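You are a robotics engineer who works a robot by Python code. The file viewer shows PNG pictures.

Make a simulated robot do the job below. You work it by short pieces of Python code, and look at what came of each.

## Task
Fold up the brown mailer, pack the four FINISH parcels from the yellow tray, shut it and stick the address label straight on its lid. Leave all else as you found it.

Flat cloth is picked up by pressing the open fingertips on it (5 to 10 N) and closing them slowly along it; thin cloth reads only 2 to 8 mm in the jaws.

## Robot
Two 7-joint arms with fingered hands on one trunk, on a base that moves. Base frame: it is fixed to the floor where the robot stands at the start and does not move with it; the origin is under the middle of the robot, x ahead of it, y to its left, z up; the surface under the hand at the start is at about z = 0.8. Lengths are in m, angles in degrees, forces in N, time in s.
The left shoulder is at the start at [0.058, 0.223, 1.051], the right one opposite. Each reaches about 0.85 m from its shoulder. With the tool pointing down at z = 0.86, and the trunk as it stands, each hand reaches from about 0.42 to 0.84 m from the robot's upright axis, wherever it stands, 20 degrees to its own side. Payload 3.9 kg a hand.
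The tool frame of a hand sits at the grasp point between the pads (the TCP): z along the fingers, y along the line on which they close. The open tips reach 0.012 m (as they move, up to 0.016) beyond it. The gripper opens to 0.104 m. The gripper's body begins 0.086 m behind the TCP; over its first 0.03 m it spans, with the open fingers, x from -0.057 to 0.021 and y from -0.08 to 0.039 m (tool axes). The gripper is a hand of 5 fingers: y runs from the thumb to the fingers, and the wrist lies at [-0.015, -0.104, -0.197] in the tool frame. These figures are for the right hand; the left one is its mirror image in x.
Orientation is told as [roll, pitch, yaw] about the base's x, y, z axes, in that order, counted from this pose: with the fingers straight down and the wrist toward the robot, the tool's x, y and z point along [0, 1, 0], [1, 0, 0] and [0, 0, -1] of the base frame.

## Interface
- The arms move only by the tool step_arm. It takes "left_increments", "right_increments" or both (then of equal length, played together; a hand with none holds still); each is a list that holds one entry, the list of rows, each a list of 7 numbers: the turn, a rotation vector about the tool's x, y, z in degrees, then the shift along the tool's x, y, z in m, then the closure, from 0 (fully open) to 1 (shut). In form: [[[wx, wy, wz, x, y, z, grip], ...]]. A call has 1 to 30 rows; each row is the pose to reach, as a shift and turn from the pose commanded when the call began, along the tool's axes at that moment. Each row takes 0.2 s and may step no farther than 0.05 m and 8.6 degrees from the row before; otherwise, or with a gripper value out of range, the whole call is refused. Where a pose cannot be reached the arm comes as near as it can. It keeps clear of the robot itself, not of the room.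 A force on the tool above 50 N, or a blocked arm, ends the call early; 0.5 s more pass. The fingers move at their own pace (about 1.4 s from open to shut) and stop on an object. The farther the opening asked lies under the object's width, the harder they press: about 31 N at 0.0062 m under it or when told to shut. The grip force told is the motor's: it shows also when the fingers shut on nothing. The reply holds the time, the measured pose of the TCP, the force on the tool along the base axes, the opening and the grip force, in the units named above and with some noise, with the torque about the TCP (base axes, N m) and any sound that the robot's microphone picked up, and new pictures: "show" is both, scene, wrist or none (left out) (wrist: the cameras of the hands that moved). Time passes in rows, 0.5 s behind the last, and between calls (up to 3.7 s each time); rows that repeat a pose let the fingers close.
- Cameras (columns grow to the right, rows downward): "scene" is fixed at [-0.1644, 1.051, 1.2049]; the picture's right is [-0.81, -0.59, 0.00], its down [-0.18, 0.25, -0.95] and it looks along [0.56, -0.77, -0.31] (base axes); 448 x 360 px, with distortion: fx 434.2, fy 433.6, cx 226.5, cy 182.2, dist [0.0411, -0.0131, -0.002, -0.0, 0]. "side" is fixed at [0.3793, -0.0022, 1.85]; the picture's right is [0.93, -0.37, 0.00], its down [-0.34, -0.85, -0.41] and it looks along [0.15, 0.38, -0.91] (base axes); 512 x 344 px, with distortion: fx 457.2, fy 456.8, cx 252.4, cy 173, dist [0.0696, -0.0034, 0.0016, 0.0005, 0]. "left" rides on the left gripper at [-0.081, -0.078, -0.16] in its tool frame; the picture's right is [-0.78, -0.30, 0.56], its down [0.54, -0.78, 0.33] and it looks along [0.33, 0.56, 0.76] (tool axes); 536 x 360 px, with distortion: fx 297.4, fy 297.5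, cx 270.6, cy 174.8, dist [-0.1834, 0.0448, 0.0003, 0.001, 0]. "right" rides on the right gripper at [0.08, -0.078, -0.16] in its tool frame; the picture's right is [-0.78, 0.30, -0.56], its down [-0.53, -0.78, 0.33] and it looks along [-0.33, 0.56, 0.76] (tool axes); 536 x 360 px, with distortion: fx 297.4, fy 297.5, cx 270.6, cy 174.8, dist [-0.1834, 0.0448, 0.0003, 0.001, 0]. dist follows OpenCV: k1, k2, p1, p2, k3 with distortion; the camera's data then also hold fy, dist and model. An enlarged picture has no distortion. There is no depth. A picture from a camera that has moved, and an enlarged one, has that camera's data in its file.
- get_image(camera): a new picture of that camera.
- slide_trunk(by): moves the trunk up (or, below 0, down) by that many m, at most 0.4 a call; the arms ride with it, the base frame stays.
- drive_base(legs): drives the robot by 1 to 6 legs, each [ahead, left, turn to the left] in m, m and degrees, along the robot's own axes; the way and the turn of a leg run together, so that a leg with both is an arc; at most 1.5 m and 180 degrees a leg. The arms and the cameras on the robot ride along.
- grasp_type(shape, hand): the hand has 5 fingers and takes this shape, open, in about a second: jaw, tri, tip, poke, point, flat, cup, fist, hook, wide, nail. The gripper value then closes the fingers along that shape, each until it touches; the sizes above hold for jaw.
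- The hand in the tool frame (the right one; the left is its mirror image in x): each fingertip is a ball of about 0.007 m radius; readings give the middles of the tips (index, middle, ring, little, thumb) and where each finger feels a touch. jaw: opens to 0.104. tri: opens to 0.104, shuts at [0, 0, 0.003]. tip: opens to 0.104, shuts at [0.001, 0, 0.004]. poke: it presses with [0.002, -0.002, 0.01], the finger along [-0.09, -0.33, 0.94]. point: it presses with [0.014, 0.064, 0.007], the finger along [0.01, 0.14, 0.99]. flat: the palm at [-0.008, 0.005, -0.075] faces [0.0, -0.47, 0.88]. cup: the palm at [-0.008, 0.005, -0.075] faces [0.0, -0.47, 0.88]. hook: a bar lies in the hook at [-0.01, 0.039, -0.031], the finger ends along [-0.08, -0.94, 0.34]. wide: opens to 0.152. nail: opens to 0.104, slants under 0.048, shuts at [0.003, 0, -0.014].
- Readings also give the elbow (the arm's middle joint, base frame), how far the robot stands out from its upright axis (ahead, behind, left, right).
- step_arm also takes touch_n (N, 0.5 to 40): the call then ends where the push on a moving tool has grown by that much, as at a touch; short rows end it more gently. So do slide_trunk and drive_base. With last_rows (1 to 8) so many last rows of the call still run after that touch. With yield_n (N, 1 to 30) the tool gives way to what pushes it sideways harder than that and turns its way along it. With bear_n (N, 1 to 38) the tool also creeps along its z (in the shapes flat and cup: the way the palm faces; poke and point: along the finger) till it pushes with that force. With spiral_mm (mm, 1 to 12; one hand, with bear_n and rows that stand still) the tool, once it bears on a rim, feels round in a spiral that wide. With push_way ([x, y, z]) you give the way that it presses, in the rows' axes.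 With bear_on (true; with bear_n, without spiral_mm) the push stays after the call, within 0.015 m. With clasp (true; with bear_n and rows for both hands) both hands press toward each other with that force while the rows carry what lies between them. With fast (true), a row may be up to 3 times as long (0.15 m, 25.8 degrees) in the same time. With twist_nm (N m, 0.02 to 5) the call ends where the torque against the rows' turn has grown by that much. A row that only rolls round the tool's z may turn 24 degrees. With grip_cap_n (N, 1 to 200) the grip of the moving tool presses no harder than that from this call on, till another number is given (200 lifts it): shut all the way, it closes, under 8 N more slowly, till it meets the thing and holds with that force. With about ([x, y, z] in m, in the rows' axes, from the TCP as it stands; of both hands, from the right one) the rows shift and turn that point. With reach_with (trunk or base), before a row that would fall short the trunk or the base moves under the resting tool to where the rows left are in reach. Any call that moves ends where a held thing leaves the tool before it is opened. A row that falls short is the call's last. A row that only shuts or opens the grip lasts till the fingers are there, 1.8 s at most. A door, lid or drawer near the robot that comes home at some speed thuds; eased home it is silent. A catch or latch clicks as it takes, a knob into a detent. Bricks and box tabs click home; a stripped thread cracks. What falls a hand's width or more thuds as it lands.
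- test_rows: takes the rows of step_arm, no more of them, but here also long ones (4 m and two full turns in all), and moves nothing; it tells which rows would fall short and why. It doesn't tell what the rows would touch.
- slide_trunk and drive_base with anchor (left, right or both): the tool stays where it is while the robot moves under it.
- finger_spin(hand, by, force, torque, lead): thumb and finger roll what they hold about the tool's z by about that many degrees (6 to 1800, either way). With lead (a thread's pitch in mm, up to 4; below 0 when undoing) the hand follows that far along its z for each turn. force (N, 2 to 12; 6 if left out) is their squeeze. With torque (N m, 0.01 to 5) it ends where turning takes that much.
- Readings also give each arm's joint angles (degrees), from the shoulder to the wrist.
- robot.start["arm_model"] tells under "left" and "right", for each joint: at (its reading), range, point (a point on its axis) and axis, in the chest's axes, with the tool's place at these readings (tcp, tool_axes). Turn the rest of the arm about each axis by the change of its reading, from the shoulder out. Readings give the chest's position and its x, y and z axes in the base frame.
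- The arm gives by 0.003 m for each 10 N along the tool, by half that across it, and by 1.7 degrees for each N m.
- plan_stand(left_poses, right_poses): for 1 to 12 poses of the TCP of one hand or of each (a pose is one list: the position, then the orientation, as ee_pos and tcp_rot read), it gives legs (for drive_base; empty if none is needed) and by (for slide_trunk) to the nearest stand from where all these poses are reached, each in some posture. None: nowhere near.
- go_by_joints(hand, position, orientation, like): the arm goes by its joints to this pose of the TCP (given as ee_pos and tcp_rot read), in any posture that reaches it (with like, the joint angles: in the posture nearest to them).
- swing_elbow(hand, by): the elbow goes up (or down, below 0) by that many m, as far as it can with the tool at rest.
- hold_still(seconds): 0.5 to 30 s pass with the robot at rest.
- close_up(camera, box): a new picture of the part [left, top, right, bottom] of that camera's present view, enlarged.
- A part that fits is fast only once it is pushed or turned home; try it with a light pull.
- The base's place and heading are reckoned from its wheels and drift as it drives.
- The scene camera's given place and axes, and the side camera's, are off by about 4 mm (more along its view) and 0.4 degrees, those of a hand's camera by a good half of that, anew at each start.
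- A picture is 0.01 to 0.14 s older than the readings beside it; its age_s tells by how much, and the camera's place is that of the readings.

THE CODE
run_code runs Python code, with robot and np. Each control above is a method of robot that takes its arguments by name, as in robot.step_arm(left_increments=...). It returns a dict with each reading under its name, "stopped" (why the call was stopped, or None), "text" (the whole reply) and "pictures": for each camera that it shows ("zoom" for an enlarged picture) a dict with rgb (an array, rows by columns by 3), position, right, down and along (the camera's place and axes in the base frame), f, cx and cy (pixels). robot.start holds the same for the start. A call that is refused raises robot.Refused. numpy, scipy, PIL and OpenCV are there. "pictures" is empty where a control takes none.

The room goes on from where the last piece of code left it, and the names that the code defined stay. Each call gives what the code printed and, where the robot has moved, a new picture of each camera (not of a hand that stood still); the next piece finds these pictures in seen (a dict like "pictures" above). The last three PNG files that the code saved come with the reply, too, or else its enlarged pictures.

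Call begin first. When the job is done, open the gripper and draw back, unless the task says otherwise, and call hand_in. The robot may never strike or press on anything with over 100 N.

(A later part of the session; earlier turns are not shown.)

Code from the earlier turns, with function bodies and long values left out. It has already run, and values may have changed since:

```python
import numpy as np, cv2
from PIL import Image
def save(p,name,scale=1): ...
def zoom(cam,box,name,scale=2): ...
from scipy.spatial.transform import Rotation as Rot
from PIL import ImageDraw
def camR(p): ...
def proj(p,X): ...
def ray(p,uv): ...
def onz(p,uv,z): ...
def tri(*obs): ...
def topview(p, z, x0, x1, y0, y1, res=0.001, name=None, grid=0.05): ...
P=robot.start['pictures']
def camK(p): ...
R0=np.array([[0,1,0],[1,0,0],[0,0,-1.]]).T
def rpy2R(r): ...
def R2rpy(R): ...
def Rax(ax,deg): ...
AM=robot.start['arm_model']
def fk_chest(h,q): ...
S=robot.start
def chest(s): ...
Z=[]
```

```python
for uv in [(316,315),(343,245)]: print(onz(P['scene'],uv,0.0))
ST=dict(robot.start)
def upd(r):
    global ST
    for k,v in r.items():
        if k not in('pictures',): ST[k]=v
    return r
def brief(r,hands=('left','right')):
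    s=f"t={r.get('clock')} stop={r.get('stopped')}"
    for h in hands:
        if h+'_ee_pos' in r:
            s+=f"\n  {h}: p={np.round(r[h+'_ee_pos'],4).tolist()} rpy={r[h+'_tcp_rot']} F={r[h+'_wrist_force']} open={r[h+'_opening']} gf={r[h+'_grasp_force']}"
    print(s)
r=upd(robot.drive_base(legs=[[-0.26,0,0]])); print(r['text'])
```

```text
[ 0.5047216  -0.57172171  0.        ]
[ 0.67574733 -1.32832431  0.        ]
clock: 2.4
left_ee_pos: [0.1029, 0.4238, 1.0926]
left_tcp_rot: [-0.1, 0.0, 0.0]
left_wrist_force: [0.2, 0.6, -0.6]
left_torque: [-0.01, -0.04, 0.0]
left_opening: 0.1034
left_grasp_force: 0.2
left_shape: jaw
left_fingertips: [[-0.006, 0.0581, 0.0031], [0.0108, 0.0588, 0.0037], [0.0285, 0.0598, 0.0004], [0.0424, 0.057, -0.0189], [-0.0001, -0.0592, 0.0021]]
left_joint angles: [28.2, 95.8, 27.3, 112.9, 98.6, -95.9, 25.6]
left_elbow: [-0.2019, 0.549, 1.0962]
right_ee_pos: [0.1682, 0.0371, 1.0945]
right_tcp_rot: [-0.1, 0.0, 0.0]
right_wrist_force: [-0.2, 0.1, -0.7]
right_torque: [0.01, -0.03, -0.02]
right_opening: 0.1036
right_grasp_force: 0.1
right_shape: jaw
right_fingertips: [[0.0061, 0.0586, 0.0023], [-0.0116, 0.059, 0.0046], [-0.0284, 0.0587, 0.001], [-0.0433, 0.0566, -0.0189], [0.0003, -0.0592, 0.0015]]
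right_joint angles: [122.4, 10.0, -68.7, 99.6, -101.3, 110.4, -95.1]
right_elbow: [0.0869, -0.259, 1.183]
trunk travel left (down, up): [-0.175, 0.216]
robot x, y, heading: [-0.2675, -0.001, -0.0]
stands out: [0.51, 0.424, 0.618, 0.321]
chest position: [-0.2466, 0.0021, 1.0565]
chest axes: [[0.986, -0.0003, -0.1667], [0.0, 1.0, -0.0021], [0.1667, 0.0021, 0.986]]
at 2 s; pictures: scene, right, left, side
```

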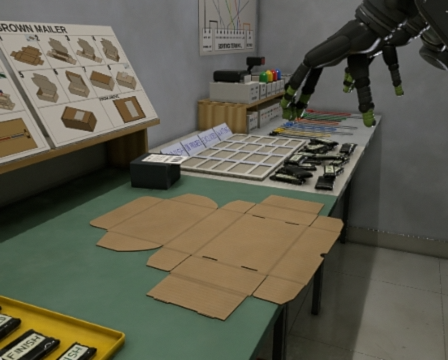

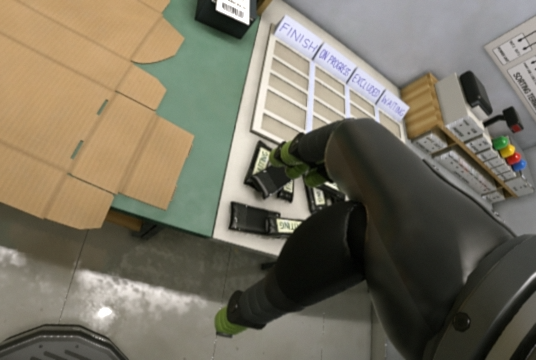

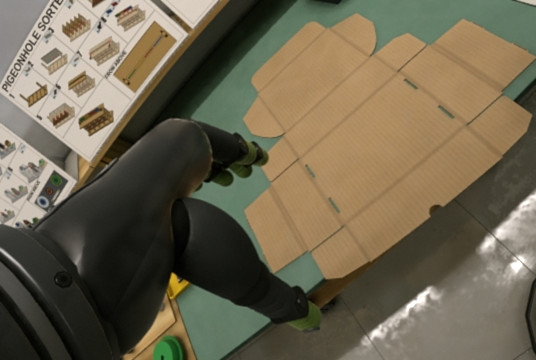

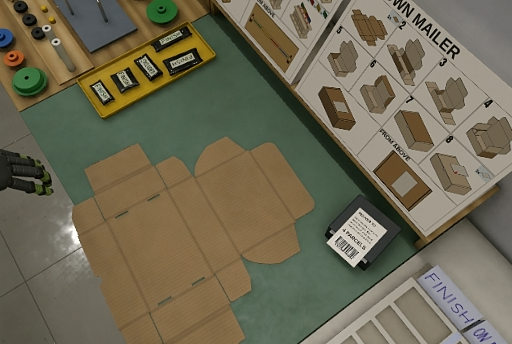

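```python
P1=dict(seen)
def mosaic(Zs,z,x0,x1,y0,y1,res,name,grid=0.05,frame=None):
    xs=np.arange(x1,x0,-res); ys=np.arange(y1,y0,-res)
    Y,X=np.meshgrid(ys,xs); W=np.stack([X.ravel(),Y.ravel(),np.full(X.size,z)],1)
    if frame is not None: W=W@frame[1].T+frame[0]
    out=np.zeros(X.shape+(3,),np.uint8)
    for p in Zs:
        uv=proj(p,W).reshape(X.shape+(2,)).astype(np.float32)
        H,Wd=p['rgb'].shape[:2]
        m=(uv[...,0]>1)&(uv[...,0]<Wd-2)&(uv[...,1]>1)&(uv[...,1]<H-2)
        im=cv2.remap(p['rgb'],uv[...,0],uv[...,1],cv2.INTER_CUBIC); out[m]=im[m]
    out=np.clip(out.astype(float)*1.4,0,255).astype(np.uint8)
    I=Image.fromarray(out); D=ImageDraw.Draw(I,'RGBA')
    if grid:
        for x in np.arange(np.ceil(x0/grid)*grid,x1,grid):
            v=(x1-x)/res; D.line([(0,v),(I.width,v)],fill=(0,255,255,60)); D.text((2,v),f'{x:.2f}',fill=(255,255,0))
        for y in np.arange(np.ceil(y0/grid)*grid,y1,grid):
            u=(y1-y)/res; D.line([(u,0),(u,I.height)],fill=(0,255,255,60)); D.text((u+2,2),f'{y:.2f}',fill=(255,255,0))
    if name: I.save(name)
    return I
Z0=[P1['side']]
for x in (60,160,260):
    for y in (125,190,254):
        Z0.append(robot.close_up(camera='side',box=[x,y,x+130,y+90])['pictures']['zoom'])
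ZT=robot.close_up(camera='side',box=[70,10,230,120])['pictures']['zoom']
ZL=robot.close_up(camera='side',box=[315,185,415,280])['pictures']['zoom']
fr=(np.array([0.279,0.345,0]),Rax([0,0,1],8.3))
mosaic(Z0,0.803,-0.17,0.40,-0.31,0.31,0.0005,'a.png',frame=fr)
r=upd(robot.drive_base(legs=[[0,0.265,0],[0,0,8.3]])); brief(r); print(r['robot x, y, heading'])
```

```text
t=5.5 stop=None
  left: p=[0.0389, 0.7425, 1.0917] rpy=[-0.1, 0.0, 8.3] F=[-0.4, 0.8, -1.0] open=0.1036 gf=0.0
  right: p=[0.1598, 0.3707, 1.0935] rpy=[-0.2, 0.1, 8.3] F=[0.3, 0.1, 0.7] open=0.1036 gf=0.0
[-0.267, 0.2727, 8.2]
at 5 s; pictures: scene, right, left, side, a.png
```

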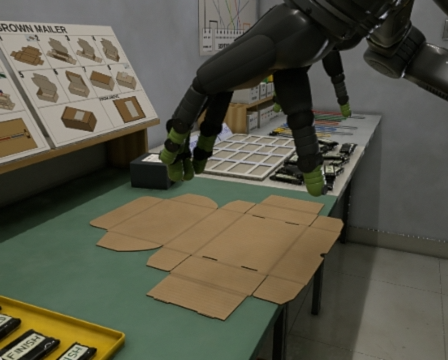

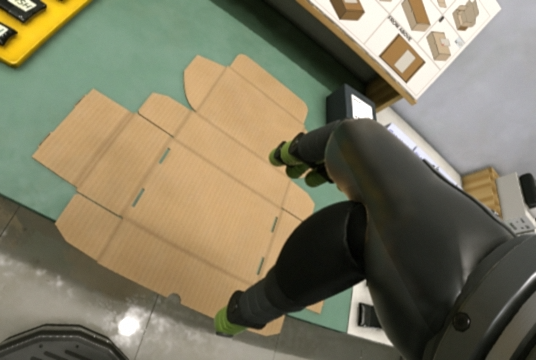

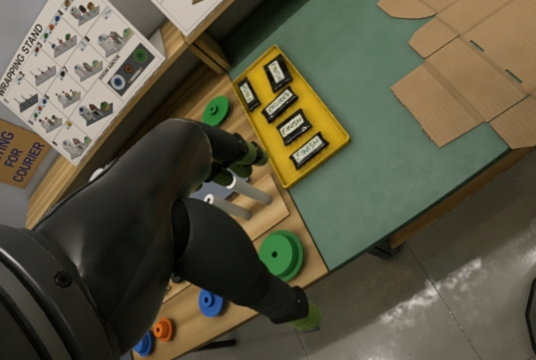

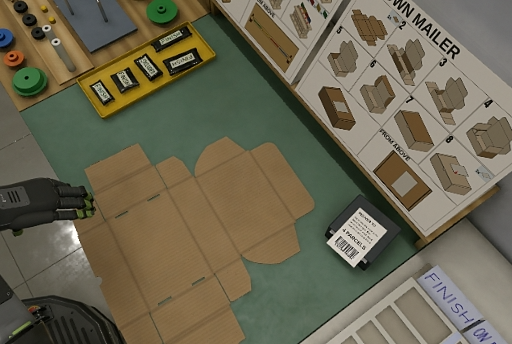

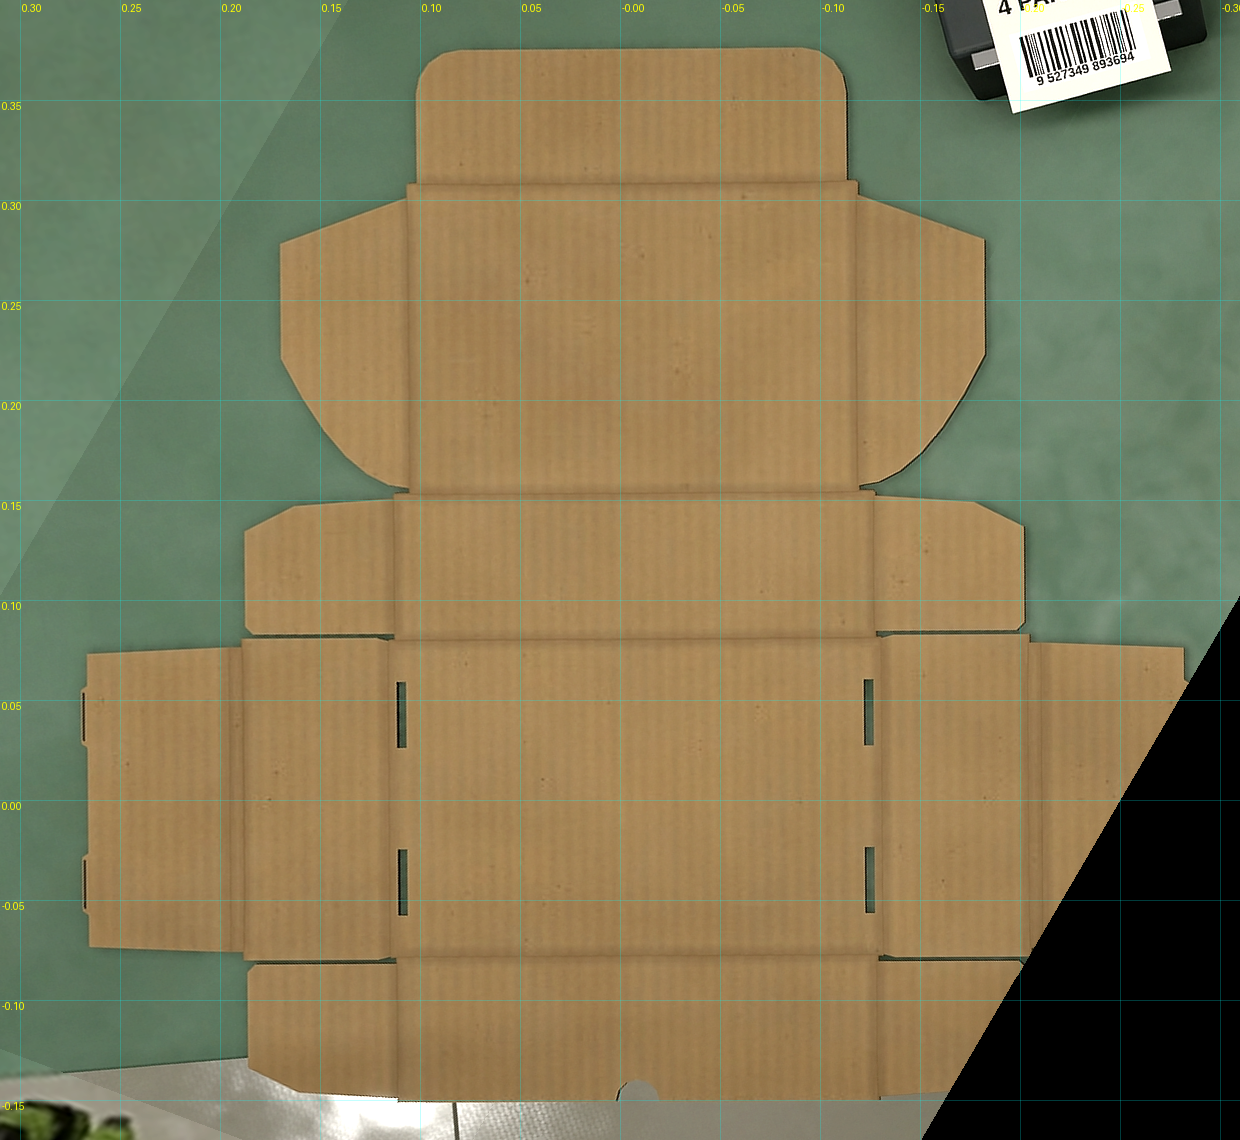

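```python
from scipy.optimize import least_squares
from scipy.spatial.transform import Slerp
def meas(h): return np.array(ST[h+'_ee_pos'],float), rpy2R(ST[h+'_tcp_rot'])
CMD={h:meas(h) for h in('left','right')}; GRIP={'left':0.0,'right':0.0}
def sync(h=None):
    for k in ([h] if h else ['left','right']): CMD[k]=meas(k)
def interp(a,b,dp=0.03,da=7.5,n=None):
    ang=np.degrees(np.linalg.norm(Rot.from_matrix(a[1].T@b[1]).as_rotvec()))
    if n is None: n=max(1,int(np.ceil(max(np.linalg.norm(b[0]-a[0])/dp,ang/da)-1e-9)))
    rv=Rot.from_matrix(a[1].T@b[1]).as_rotvec()
    return [(a[0]+(b[0]-a[0])*i/n, a[1]@Rot.from_rotvec(rv*i/n).as_matrix()) for i in range(1,n+1)]
def rows_of(h,poses,grips):
    p0,Rr=CMD[h]; out=[]
    for (p,R),g in zip(poses,grips):
        out.append([float(x) for x in np.degrees(Rot.from_matrix(Rr.T@R).as_rotvec())]+[float(x) for x in Rr.T@(p-p0)]+[float(g)])
    return out
LOG=[]
def play(paths,grips=None,quiet=False,**kw):
    # paths: {hand:[(p,R),...]}
    n=max(len(v) for v in paths.values()); G={}
    for h in paths:
        paths[h]=list(paths[h])+[paths[h][-1]]*(n-len(paths[h]))
        g=(grips or {}).get(h,None)
        if g is None: g=GRIP[h]
        G[h]=list(g)+[g[-1]]*(n-len(g)) if hasattr(g,'__len__') else [g]*n
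    for i in range(0,n,30):
        args={h+'_increments':[rows_of(h,paths[h][i:i+30],G[h][i:i+30])] for h in paths}
        r=upd(robot.step_arm(**args,**kw)); LOG.append(r['text'])
        j=min(n,i+30)-1
        for h in paths:
            GRIP[h]=G[h][j]
            if r['stopped'] or any(k in kw for k in('bear_n','yield_n')): sync(h)
            else:
                CMD[h]=paths[h][j]
                e=np.linalg.norm(meas(h)[0]-CMD[h][0]); ea=np.degrees(np.linalg.norm(Rot.from_matrix(meas(h)[1].T@CMD[h][1]).as_rotvec()))
                if e>0.006 or ea>2.5: print('  !off',h,round(e,4),round(ea,1))
        extra=[l for l in r['text'].split('\n') if not any(l.startswith(k) for k in('clock','left_','right_','trunk','robot x','stands','chest'))]
        if extra: print('  #',extra)
        if r['stopped']: break
    if not quiet: brief(r,list(paths))
    return r
def path(h,wps,dp=0.03,da=7.5):
    cur=CMD[h]; out=[]
    for w in wps:
        w=(np.array(w[0],float),w[1] if w[1] is not None else cur[1]); out+=interp(cur,w,dp,da); cur=w
    return out
def move(h,p,R=None,g=None,dp=0.03,da=7.5,hold=0,**kw):
    pp=path(h,[(p,R)],dp,da); pp+= [pp[-1]]*hold
    return play({h:pp},{h:g},**kw)
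def test(h,poses):
    r=robot.test_rows(**{h+'_increments':[rows_of(h,poses,[GRIP[h]]*len(poses))]}); return r['text']
def ik(h,p,R,q0=None,st=None,w=1e-3):
    cp,cR=chest(st or ST); pc=cR.T@(p-cp); Rc=cR.T@R
    rg=np.array(AM[h]['range']); 
    q0=np.clip(np.array(ST[h+'_joint angles'] if q0 is None else q0,float),rg[:,0]+2.1,rg[:,1]-2.1)
    def f(q):
        pp,RR,_,_=fk_chest(h,q)
        return np.concatenate([(pp-pc)*100,Rot.from_matrix(Rc.T@RR).as_rotvec()*20,(q-q0)*w])
    s=least_squares(f,q0,bounds=(rg[:,0]+2,rg[:,1]-2),max_nfev=60)
    e=f(s.x); pts=cp+fk_chest(h,s.x)[2]@cR.T
    return s.x, np.linalg.norm(e[:3])/100, np.degrees(np.linalg.norm(e[3:6])/20), pts
YAW=8.5
BO=np.array([0.279,0.345,0.8])+Rax([0,0,1],8.3)@np.array([0.001,-0.0085,0]); BR=Rax([0,0,1],YAW)
def W(u,v,w=0): return BO+BR@np.array([u,v,w])
def Bx(p): return BR.T@(np.array(p)-BO)
def TR(roll=0,pitch=0,yaw=0): return BR@rpy2R([roll,pitch,yaw])
print(BO, Bx([-0.267,0.2727,0.8]))
for h,sg in(('right',-1),('left',1)):
  for (u,v,w_,rp) in [(0,0,0.02,(0,0,0)),(0,0.16,0.02,(0,0,0)),(0,0.28,0.02,(0,0,0)),(0,0.28,0.02,(0,0,-90)),(0,0.1,0.02,(0,0,-90)),(0.3,0.2,0.02,(0,0,-90)),(-0.14,0.08,0.0,(0,-40,-30)),(0.35,0,0.02,(0,0,0))]:
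    q,e,ea,pts=ik(h,W(u,sg*v,w_),TR(rp[0],rp[1],sg*rp[2]))
    print(h,(u,v,w_,rp),q.round(0),round(e,3),round(ea,1),Bx(pts[3]).round(2))
```

```text
[0.28121655 0.33673339 0.8       ] [-0.55165961  0.01770153  0.        ]
right (0, 0, 0.02, (0, 0, 0)) [  96.   21.  -91.  100. -131.   82.  -98.] 0.0 0.0 [-0.18 -0.31  0.23]
right (0, 0.16, 0.02, (0, 0, 0)) [  93.   47.  -88.  110. -129.   73. -112.] 0.0 0.0 [-0.26 -0.43  0.22]
right (0, 0.28, 0.02, (0, 0, 0)) [  92.   63.  -87.  108. -123.   63. -128.] 0.0 0.0 [-0.33 -0.49  0.23]
right (0, 0.28, 0.02, (0, 0, -90)) [ 129.   55. -145.  112. -126.   14. -170.] 0.06 37.3 [-0.32 -0.47  0.33]
right (0, 0.1, 0.02, (0, 0, -90)) [ 131.   30. -145.  109. -106.    5. -170.] 0.035 24.5 [-0.24 -0.36  0.39]
right (0.3, 0.2, 0.02, (0, 0, -90)) [  97.   11. -145.    8. -162.  -61. -110.] 0.083 30.0 [-0.17 -0.26  0.22]
right (-0.14, 0.08, 0.0, (0, -40, -30)) [  -1.   30.  -18.  141. -162.   41. -170.] 0.003 1.7 [-0.53 -0.37 -0.03]
right (0.35, 0, 0.02, (0, 0, 0)) [  93.  -11.  -82.    7. -120.   33. -150.] 0.085 17.1 [-0.18 -0.13  0.22]
left (0, 0, 0.02, (0, 0, 0)) [-64. 145.  65. 114.  54. -50.  94.] 0.07 15.9 [-0.22  0.41  0.32]
left (0, 0.16, 0.02, (0, 0, 0)) [-56. 145.  52. 110.  60. -53.  89.] 0.0 0.0 [-0.23  0.41  0.35]
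left (0, 0.28, 0.02, (0, 0, 0)) [ 49.  42. -27. 110.  38. -91.  33.] 0.0 0.0 [-0.32  0.45  0.07]
left (0, 0.28, 0.02, (0, 0, -90)) [  63.   35.  -23.   73.   82. -105.  -67.] 0.0 0.0 [-0.26  0.42  0.1 ]
left (0, 0.1, 0.02, (0, 0, -90)) [ 67.  22. -38.  79.  79. -93. -48.] 0.0 0.0 [-0.22  0.35  0.1 ]
left (0.3, 0.2, 0.02, (0, 0, -90)) [ 94.   7. -40.   7.  77. -66. -96.] 0.085 25.1 [-0.17  0.26  0.23]
left (-0.14, 0.08, 0.0, (0, -40, -30)) [ -2.  21. -22. 141.  10. -45.   7.] 0.0 0.0 [-0.53  0.35 -0.06]
left (0.35, 0, 0.02, (0, 0, 0)) [ 92. -13. -70.   7.  47. -34.  32.] 0.089 17.8 [-0.18  0.15  0.22]
at 5 s; pictures: none, as the robot has not moved
```

```python
q=[49,42,-27,110,38,-91,33]
print(fk_chest('left',q)[:2],fk_chest('right',q)[:2])
r=upd(robot.slide_trunk(by=0.10)); sync(); brief(r); print(r['chest position'],r['chest axes'],r['trunk travel left (down, up)'])
for h,sg in(('right',-1),('left',1)):
    q,e,ea,pts=ik(h,W(-0.05,sg*0.22,0.25),TR(0,0,0),q0=[60,50,-50,100,60,-80,30]); print(h,q.round(0),e,ea,Bx(pts[3]).round(2))
```

```text
(array([ 0.56210952,  0.26537964, -0.14849063]), array([[-0.00394754,  0.98781543,  0.15575874],
       [ 0.99996761,  0.00263939,  0.00829784],
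       [ 0.00773247,  0.15578435, -0.98779366]])) (array([ 0.56226148, -0.2688957 , -0.14978994]), array([[ 0.00323207,  0.98784867,  0.1556586 ],
       [ 0.99999516, -0.00275202, -0.00373431],
       [-0.00318104,  0.15566783, -0.98785206]]))
t=7.3 stop=None
  left: p=[0.0394, 0.7419, 1.193] rpy=[-0.1, 0.4, 8.1] F=[-0.3, 0.3, 0.7] open=0.1036 gf=0.0
  right: p=[0.16, 0.3704, 1.1927] rpy=[-0.1, 0.0, 8.3] F=[0.1, 0.4, -0.2] open=0.1036 gf=0.1
[-0.2809, 0.271, 1.1591] [[0.9886, 0.1415, -0.052], [-0.1418, 0.9899, -0.0022], [0.0512, 0.0096, 0.9986]] [-0.275, 0.116]
right [ 73.  48. -47. 112.  57. -98.  47.] 7.154658851226933e-07 0.0002899435525006064 [-0.31 -0.44  0.29]
left [  74.   45.  -48.  113.   55. -100.   51.] 8.309038767485127e-07 0.0003534298555112264 [-0.29  0.46  0.29]
at 7 s; pictures: scene, right, left, side
```

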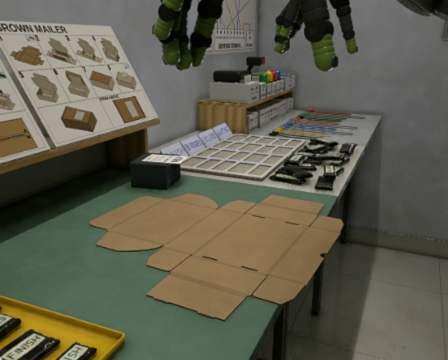

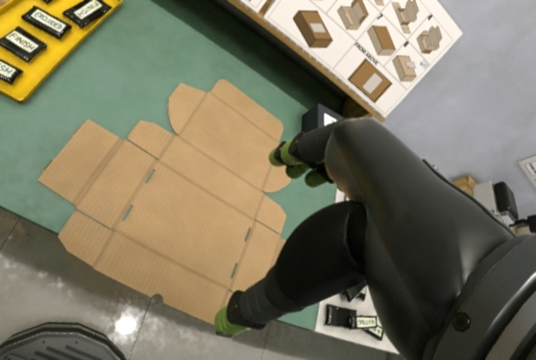

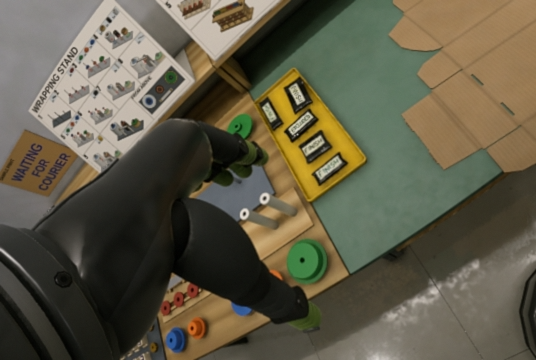

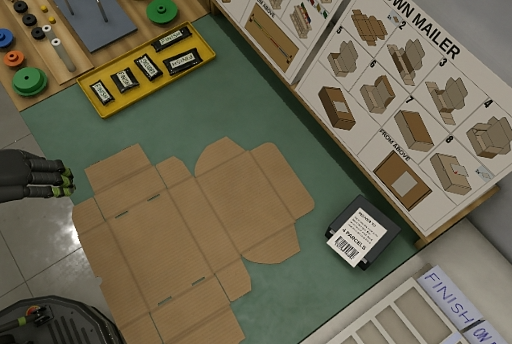

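```python
def goj(h,p,R,like=None):
    kw=dict(hand=h,position=[float(x) for x in p],orientation=[float(x) for x in R2rpy(R)])
    if like is not None: kw['like']=[float(x) for x in like]
    r=upd(robot.go_by_joints(**kw)); sync(h); brief(r,[h]); print('  q',r[h+'_joint angles'],Bx(r[h+'_elbow']).round(3)); return r
goj('right',W(-0.05,-0.22,0.30),TR(),[73,48,-47,112,57,-98,47])
goj('left',W(-0.15,0.40,0.35),TR(),[73,48,-47,112,57,-98,47])
```

```text
t=13.1 stop=None
  right: p=[0.2635, 0.1126, 1.0992] rpy=[-0.1, 0.1, 8.8] F=[1.1, 0.1, -0.1] open=0.1039 gf=0.0
  q [82.6, 48.0, -49.5, 108.9, 62.6, -100.4, 46.8] [-0.299 -0.442  0.33 ]
t=16.6 stop=None
  left: p=[0.0738, 0.7107, 1.1509] rpy=[-0.1, 0.1, 8.5] F=[-0.2, 0.0, 0.4] open=0.1036 gf=0.0
  q [85.4, 79.8, -43.5, 114.8, 84.5, -95.5, 32.1] [-0.452  0.56   0.369]
at 17 s; pictures: scene, right, left, side
```

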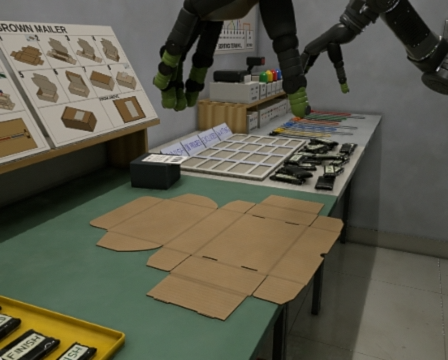

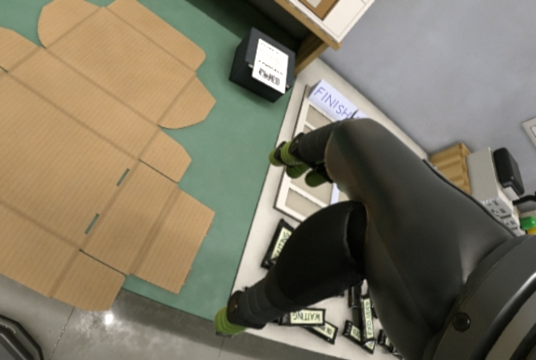

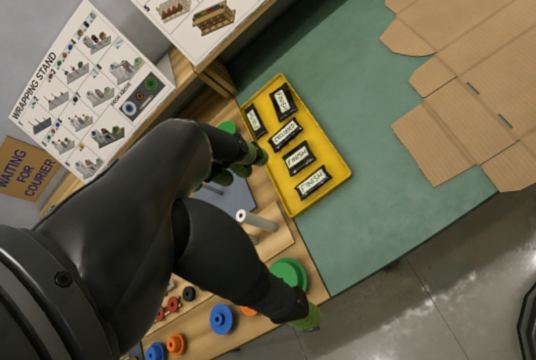

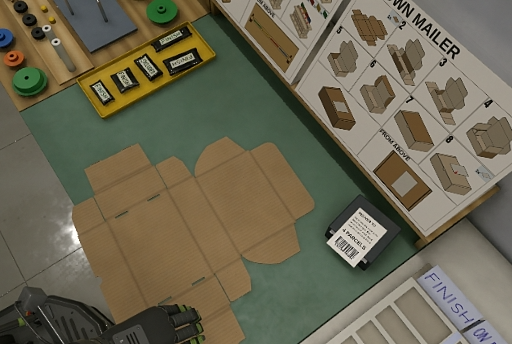

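```python
move('left',np.array([0.12,0.60,0.98]),rpy2R([0,0,32]))
def toolview(p,h,x=0.0,y0=-0.14,y1=0.13,z0=-0.2,z1=0.04,res=0.0006):
    tp,tR=meas(h)
    ys=np.arange(y0,y1,res); zs=np.arange(z0,z1,res); Y,Zz=np.meshgrid(ys,zs)
    Wd=np.stack([np.full(Y.size,x),Y.ravel(),Zz.ravel()],1)@tR.T+tp
    uv=proj(p,Wd).reshape(Y.shape+(2,)).astype(np.float32)
    im=cv2.remap(p['rgb'],uv[...,0],uv[...,1],cv2.INTER_CUBIC)
    im=(255*(im/255.)**0.6).astype(np.uint8)
    I=Image.fromarray(im); D=ImageDraw.Draw(I,'RGBA')
    for y in np.arange(-0.14,y1,0.02):
        u=(y-y0)/res; D.line([(u,0),(u,I.height)],fill=(0,255,255,60)); D.text((u+2,2),f'{y*1000:.0f}',fill=(255,255,0))
    for z in np.arange(-0.2,z1,0.02):
        v=(z-z0)/res; D.line([(0,v),(I.width,v)],fill=(0,255,255,60)); D.text((2,v),f'{z*1000:.0f}',fill=(255,255,0))
    for t in ST[h+'_fingertips']:
        u=(t[1]-y0)/res; v=(t[2]-z0)/res; D.ellipse([u-3,v-3,u+3,v+3],outline=(255,0,0))
    return I
def shape(h,s):
    r=upd(robot.grasp_type(shape=s,hand=h)); GRIP[h]=0.0; return r
def grip(h,g,n=1,**kw): return play({h:[CMD[h]]*n},{h:g},**kw)
def tile(ims,cols,name):
    w=max(i.width for i in ims); hh=max(i.height for i in ims); rows=(len(ims)+cols-1)//cols
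    T=Image.new('RGB',(w*cols,hh*rows))
    for k,i in enumerate(ims): T.paste(i,((k%cols)*w,(k//cols)*hh))
    T.save(name)
def hz(h,cam='scene',c=(0,0,-0.08),rad=0.15):
    tp,tR=meas(h); X=tp+tR@np.array(c); return zat(cam,X,rad)
def zat(cam,X,rad):
    p=P[cam]; uv=proj(p,X)[0]; d=np.linalg.norm(X-p['position']); s=rad*p['f']/d
    H,Wd=p['rgb'].shape[:2]; sx=s*Wd/H
    box=[int(max(0,uv[0]-sx)),int(max(0,uv[1]-s)),int(min(Wd,uv[0]+sx)),int(min(H,uv[1]+s))]
    return robot.close_up(camera=cam,box=box)['pictures']['zoom']
ims=[]; TIPS={}
for s,g in [('jaw',0),('jaw',1),('point',0),('poke',0),('flat',0),('hook',0),('nail',0.6),('nail',1),('tip',1),('tri',1),('wide',0),('cup',0)]:
    if ST['left_shape']!=s: shape('left',s)
    if g: grip('left',g,2,quiet=True)
    I=toolview(hz('left'),'left'); ImageDraw.Draw(I).text((200,20),f'{s} {g}',fill=(255,0,0)); ims.append(I)
    TIPS[(s,g)]=ST['left_fingertips']; print(s,g,ST['left_opening'],ST['left_fingertips'])
tile(ims[:6],3,'a.png'); tile(ims[6:],3,'b.png')
```

```text
# ["left joints allow a turn about the tool's z of: [240.0, -90.0]"]
t=18.5 stop=None
  left: p=[0.1203, 0.6007, 0.9778] rpy=[-0.1, -0.3, 32.1] F=[0.0, 0.1, 1.4] open=0.1036 gf=0.1
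jaw 0 0.1036 [[-0.006, 0.0581, 0.0031], [0.0108, 0.0588, 0.0037], [0.0285, 0.0598, 0.0004], [0.0424, 0.057, -0.0189], [-0.0001, -0.0592, 0.0021]]
  # ["left joints allow a turn about the tool's z of: [240.0, -90.0]"]
jaw 1 0.0 [[-0.0095, 0.0014, 0.0039], [0.0114, 0.0007, 0.0026], [0.027, 0.0041, 0.0], [0.0421, 0.0061, -0.0122], [-0.0001, -0.0007, 0.0004]]
point 0 0.0 [[-0.0132, 0.0667, -0.0024], [0.0091, -0.0082, -0.0525], [0.0254, -0.0104, -0.0606], [0.0363, -0.0094, -0.0589], [-0.0184, 0.0334, -0.0265]]
poke 0 0.0 [[-0.0006, 0.0051, 0.0056], [0.0092, -0.0035, -0.0455], [0.0254, -0.0068, -0.0507], [0.0398, -0.0086, -0.0557], [-0.0125, 0.0015, -0.0385]]
flat 0 0.0962 [[-0.0092, 0.0942, -0.0204], [0.0095, 0.1029, -0.0157], [0.032, 0.0928, -0.0193], [0.0563, 0.066, -0.0275], [-0.0455, 0.0553, -0.0486]]
hook 0 0.04 [[-0.0083, 0.0343, -0.0163], [0.0102, 0.0393, -0.0091], [0.0283, 0.0343, -0.0147], [0.0477, 0.0271, -0.0283], [-0.0499, 0.0493, -0.0423]]
  # ["left joints allow a turn about the tool's z of: [240.0, -90.0]"]
nail 0.6 0.0423 [[-0.0009, 0.0286, -0.0136], [0.0093, -0.0041, -0.0469], [0.0244, -0.0074, -0.0549], [0.0363, -0.0092, -0.0619], [-0.0012, -0.0282, -0.0154]]
  # ["left joints allow a turn about the tool's z of: [240.0, -90.0]"]
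nail 1 0.0001 [[-0.0047, 0.0023, -0.0141], [0.0093, -0.0031, -0.049], [0.0244, -0.0071, -0.0563], [0.0358, -0.0078, -0.064], [-0.0026, -0.0075, -0.0144]]
  # ["left joints allow a turn about the tool's z of: [240.0, -90.0]"]
tip 1 0.0532 [[0.0001, 0.0542, 0.0037], [0.0089, -0.0041, -0.0466], [0.0254, -0.0067, -0.0551], [0.0362, -0.0079, -0.0616], [0.0004, -0.0123, 0.0029]]
  # ["left joints allow a turn about the tool's z of: [240.0, -90.0]"]
tri 1 0.0001 [[-0.0089, 0.0024, 0.0044], [0.0079, 0.0009, 0.0027], [0.0253, -0.0069, -0.0571], [0.0362, -0.0081, -0.0642], [0.0002, -0.0021, 0.0018]]
wide 0 0.1481 [[-0.0086, 0.0791, -0.0116], [0.0096, 0.0787, -0.0099], [0.0285, 0.0743, -0.0116], [0.0454, 0.0692, -0.0283], [-0.0004, -0.0802, -0.0122]]
cup 0 0.0566 [[-0.0192, 0.0972, -0.0261], [0.0097, 0.1079, -0.022], [0.0388, 0.0988, -0.0258], [0.0605, 0.0766, -0.0383], [-0.0589, 0.0355, -0.0339]]
at 47 s; pictures: scene, left, side, a.png, b.png
```

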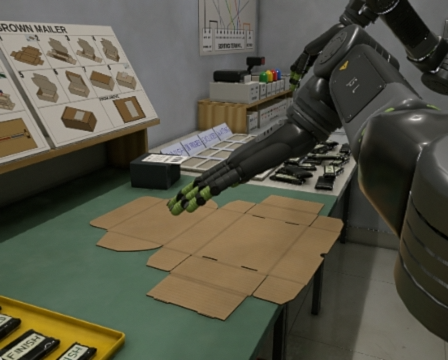

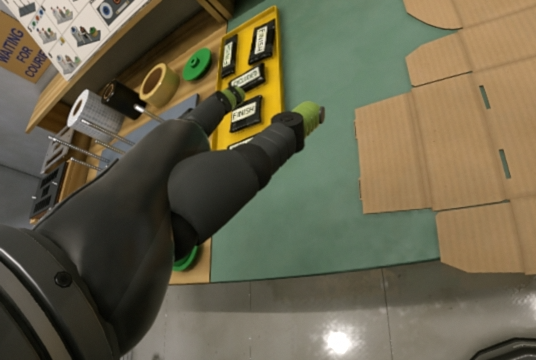

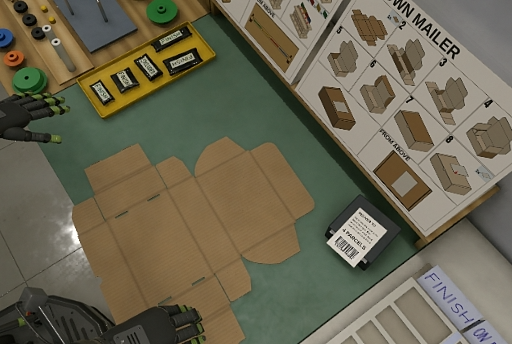

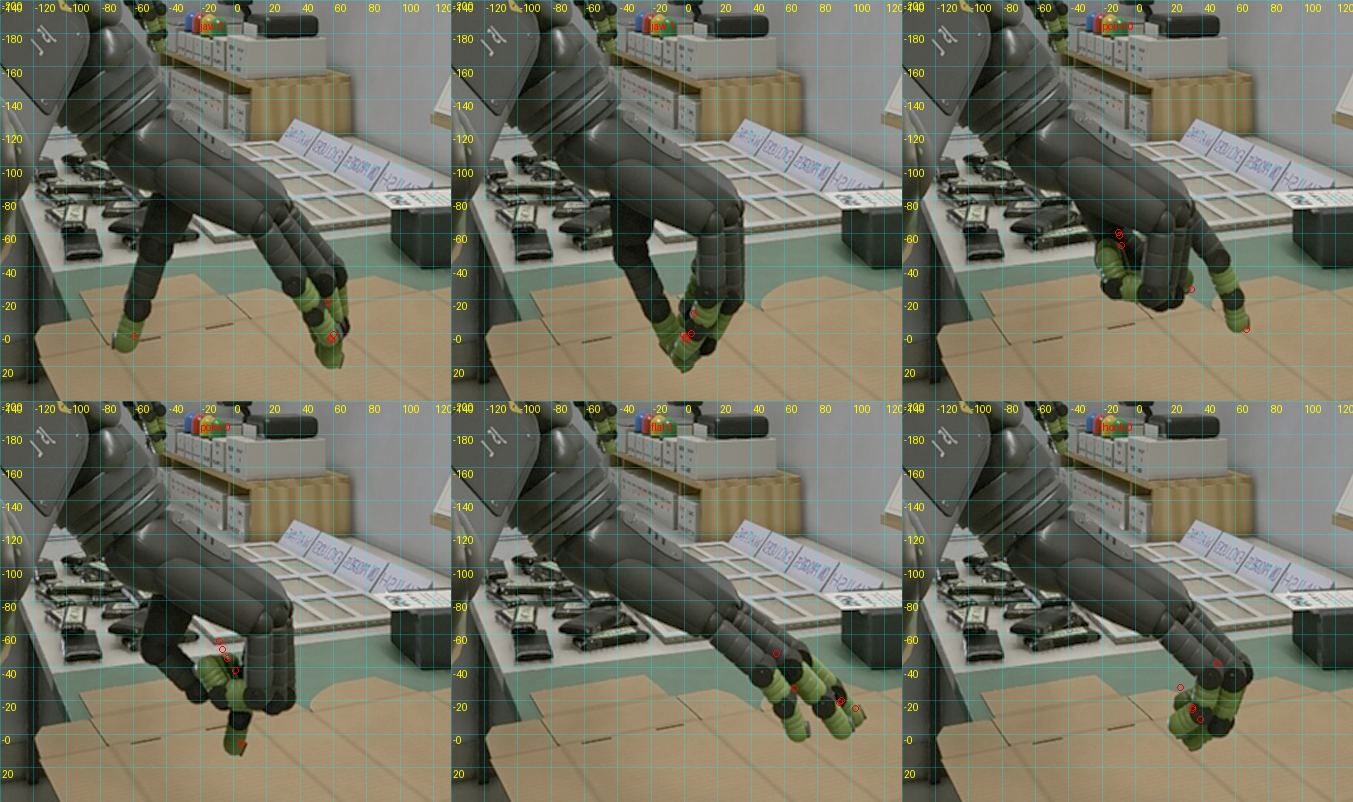

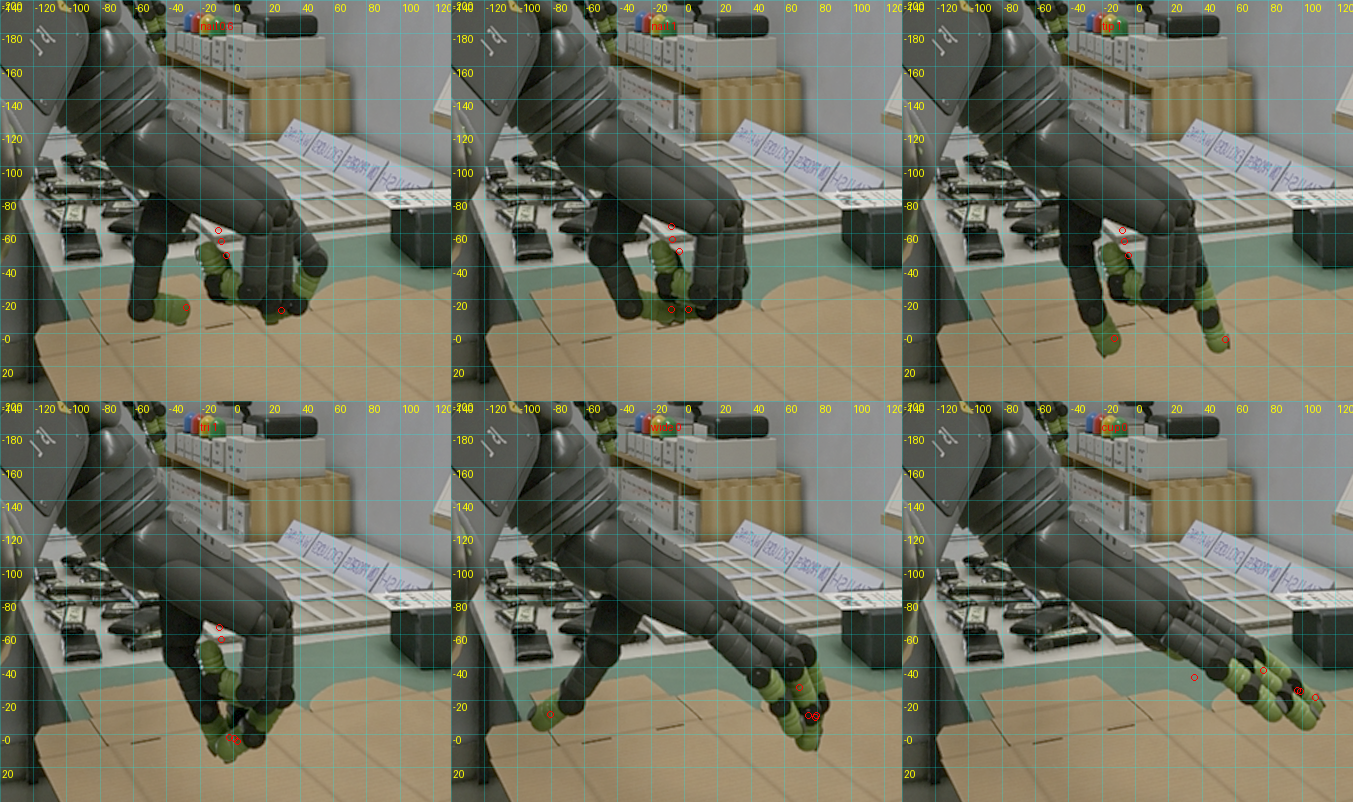

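```python
_play=play
def play(paths,grips=None,quiet=False,**kw):
    n=max(len(v) for v in paths.values()); G={}
    for h in paths:
        paths[h]=list(paths[h])+[paths[h][-1]]*(n-len(paths[h]))
        g=(grips or {}).get(h,None)
        if g is None: g=GRIP[h]
        G[h]=list(g)+[g[-1]]*(n-len(g)) if hasattr(g,'__len__') else [g]*n
    for i in range(0,n,30):
        args={h+'_increments':[rows_of(h,paths[h][i:i+30],G[h][i:i+30])] for h in paths}
        r=upd(robot.step_arm(**args,**kw)); LOG.append(r['text'])
        j=min(n,i+30)-1
        for h in paths:
            GRIP[h]=G[h][j]
            if r['stopped'] or any(k in kw for k in('bear_n','yield_n')): sync(h)
            else:
                CMD[h]=paths[h][j]
                e=np.linalg.norm(meas(h)[0]-CMD[h][0]); ea=np.degrees(np.linalg.norm(Rot.from_matrix(meas(h)[1].T@CMD[h][1]).as_rotvec()))
                if e>0.006 or ea>2.5: print('  !off',h,round(e,4),round(ea,1))
        std=['clock','trunk','robot x','stands','chest']+[a+b for a in('left','right') for b in('_ee_pos','_tcp_rot','_wrist_force','_torque','_opening','_grasp_force','_shape','_fingertips','_joint angles','_elbow',' joints allow')]
        extra=[l for l in r['text'].split('\n') if l and not any(l.startswith(k) for k in std)]
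        if extra: print('  #',extra)
        if r['stopped']: break
    if not quiet: brief(r,list(paths))
    return r
def brief(r,hands=('left','right')):
    s=f"t={r.get('clock')} stop={r.get('stopped')}"
    for h in hands:
        if h+'_ee_pos' in r:
            s+=f"\n  {h}: box={np.round(Bx(r[h+'_ee_pos']),4).tolist()} rpy={R2rpy(BR.T@rpy2R(r[h+'_tcp_rot'])).round(1).tolist()} F={(BR.T@np.array(r[h+'_wrist_force'])).round(1).tolist()} open={r[h+'_opening']} gf={r[h+'_grasp_force']} q={np.round(r[h+'_joint angles']).astype(int).tolist()}"
    print(s)
def img(cam):
    r=robot.get_image(camera=cam); upd({k:v for k,v in r.items() if k.startswith(('left_','right_','clock'))}); return r['pictures'][cam]
shape('left','jaw')
CAL=[]
def calshot(h):
    upd(robot.hold_still(seconds=0.5))
    p=img(h); CAL.append((h,p,meas(h)))
    return p
ims=[]
for (u,v,w_,rp) in [(-0.05,0.25,0.25,(0,0,0)),(0.0,0.2,0.12,(0,0,10)),(0.05,0.18,0.2,(0,15,-15)),(-0.05,0.25,0.15,(0,-10,20))]:
    move('left',W(u,v,w_),TR(*rp)); ims.append(Image.fromarray(calshot('left')['rgb']))
move('left',W(-0.1,0.35,0.25),TR())
for (u,v,w_,rp) in [(-0.05,0.25,0.25,(0,0,0)),(0.0,0.2,0.12,(0,0,10)),(0.05,0.18,0.2,(0,15,-15)),(-0.05,0.25,0.15,(0,-10,20))]:
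    move('right',W(u,-v,w_),TR(-rp[0],rp[1],-rp[2])); ims.append(Image.fromarray(calshot('right')['rgb']))
tile(ims,2,'a.png')
```

```text
t=49.7 stop=None
  left: box=[-0.0496, 0.2501, 0.2481] rpy=[-0.0, -0.2, -0.3] F=[0.0, 0.3, -0.3] open=0.1035 gf=0.1 q=[83, 54, -60, 113, 62, -91, 52]
t=51.7 stop=None
  left: box=[0.0005, 0.1997, 0.1185] rpy=[0.0, -0.2, 9.9] F=[-0.5, -0.7, -0.4] open=0.1035 gf=0.0 q=[71, 42, -69, 104, 41, -85, 67]
t=53.9 stop=None
  left: box=[0.0498, 0.1804, 0.1991] rpy=[0.2, 15.0, -14.9] F=[-0.6, -0.7, -0.1] open=0.1035 gf=0.1 q=[86, 29, -66, 72, 68, -87, 24]
t=56.9 stop=None
  left: box=[-0.0491, 0.2497, 0.1496] rpy=[-0.0, -10.3, 19.9] F=[0.7, 1.0, -0.8] open=0.1035 gf=0.1 q=[72, 52, -71, 122, 33, -94, 82]
t=58.8 stop=None
  left: box=[-0.0992, 0.3505, 0.2519] rpy=[0.2, -0.3, -0.2] F=[-0.2, -0.4, 0.5] open=0.1035 gf=0.0 q=[80, 75, -57, 119, 72, -82, 42]
t=59.7 stop=None
  right: box=[-0.0498, -0.2519, 0.2502] rpy=[0.2, -0.1, -0.2] F=[-0.2, 0.3, 0.3] open=0.1039 gf=0.0 q=[75, 55, -49, 112, 61, -93, 45]
t=62.0 stop=None
  right: box=[0.0006, -0.1999, 0.12] rpy=[0.5, -0.2, -10.3] F=[-0.2, 1.1, 0.3] open=0.1039 gf=0.1 q=[65, 43, -59, 103, 40, -86, 60]
t=64.0 stop=None
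  right: box=[0.0509, -0.1829, 0.2011] rpy=[0.2, 14.9, 14.9] F=[1.0, -0.2, -0.4] open=0.1039 gf=0.0 q=[82, 30, -58, 71, 64, -90, 18]
t=66.2 stop=None
  right: box=[-0.0481, -0.2525, 0.1518] rpy=[-0.1, -10.2, -20.5] F=[1.8, 0.0, 0.4] open=0.1039 gf=0.0 q=[62, 54, -59, 121, 31, -92, 74]
at 67 s; pictures: scene, right, left, side, a.png
```

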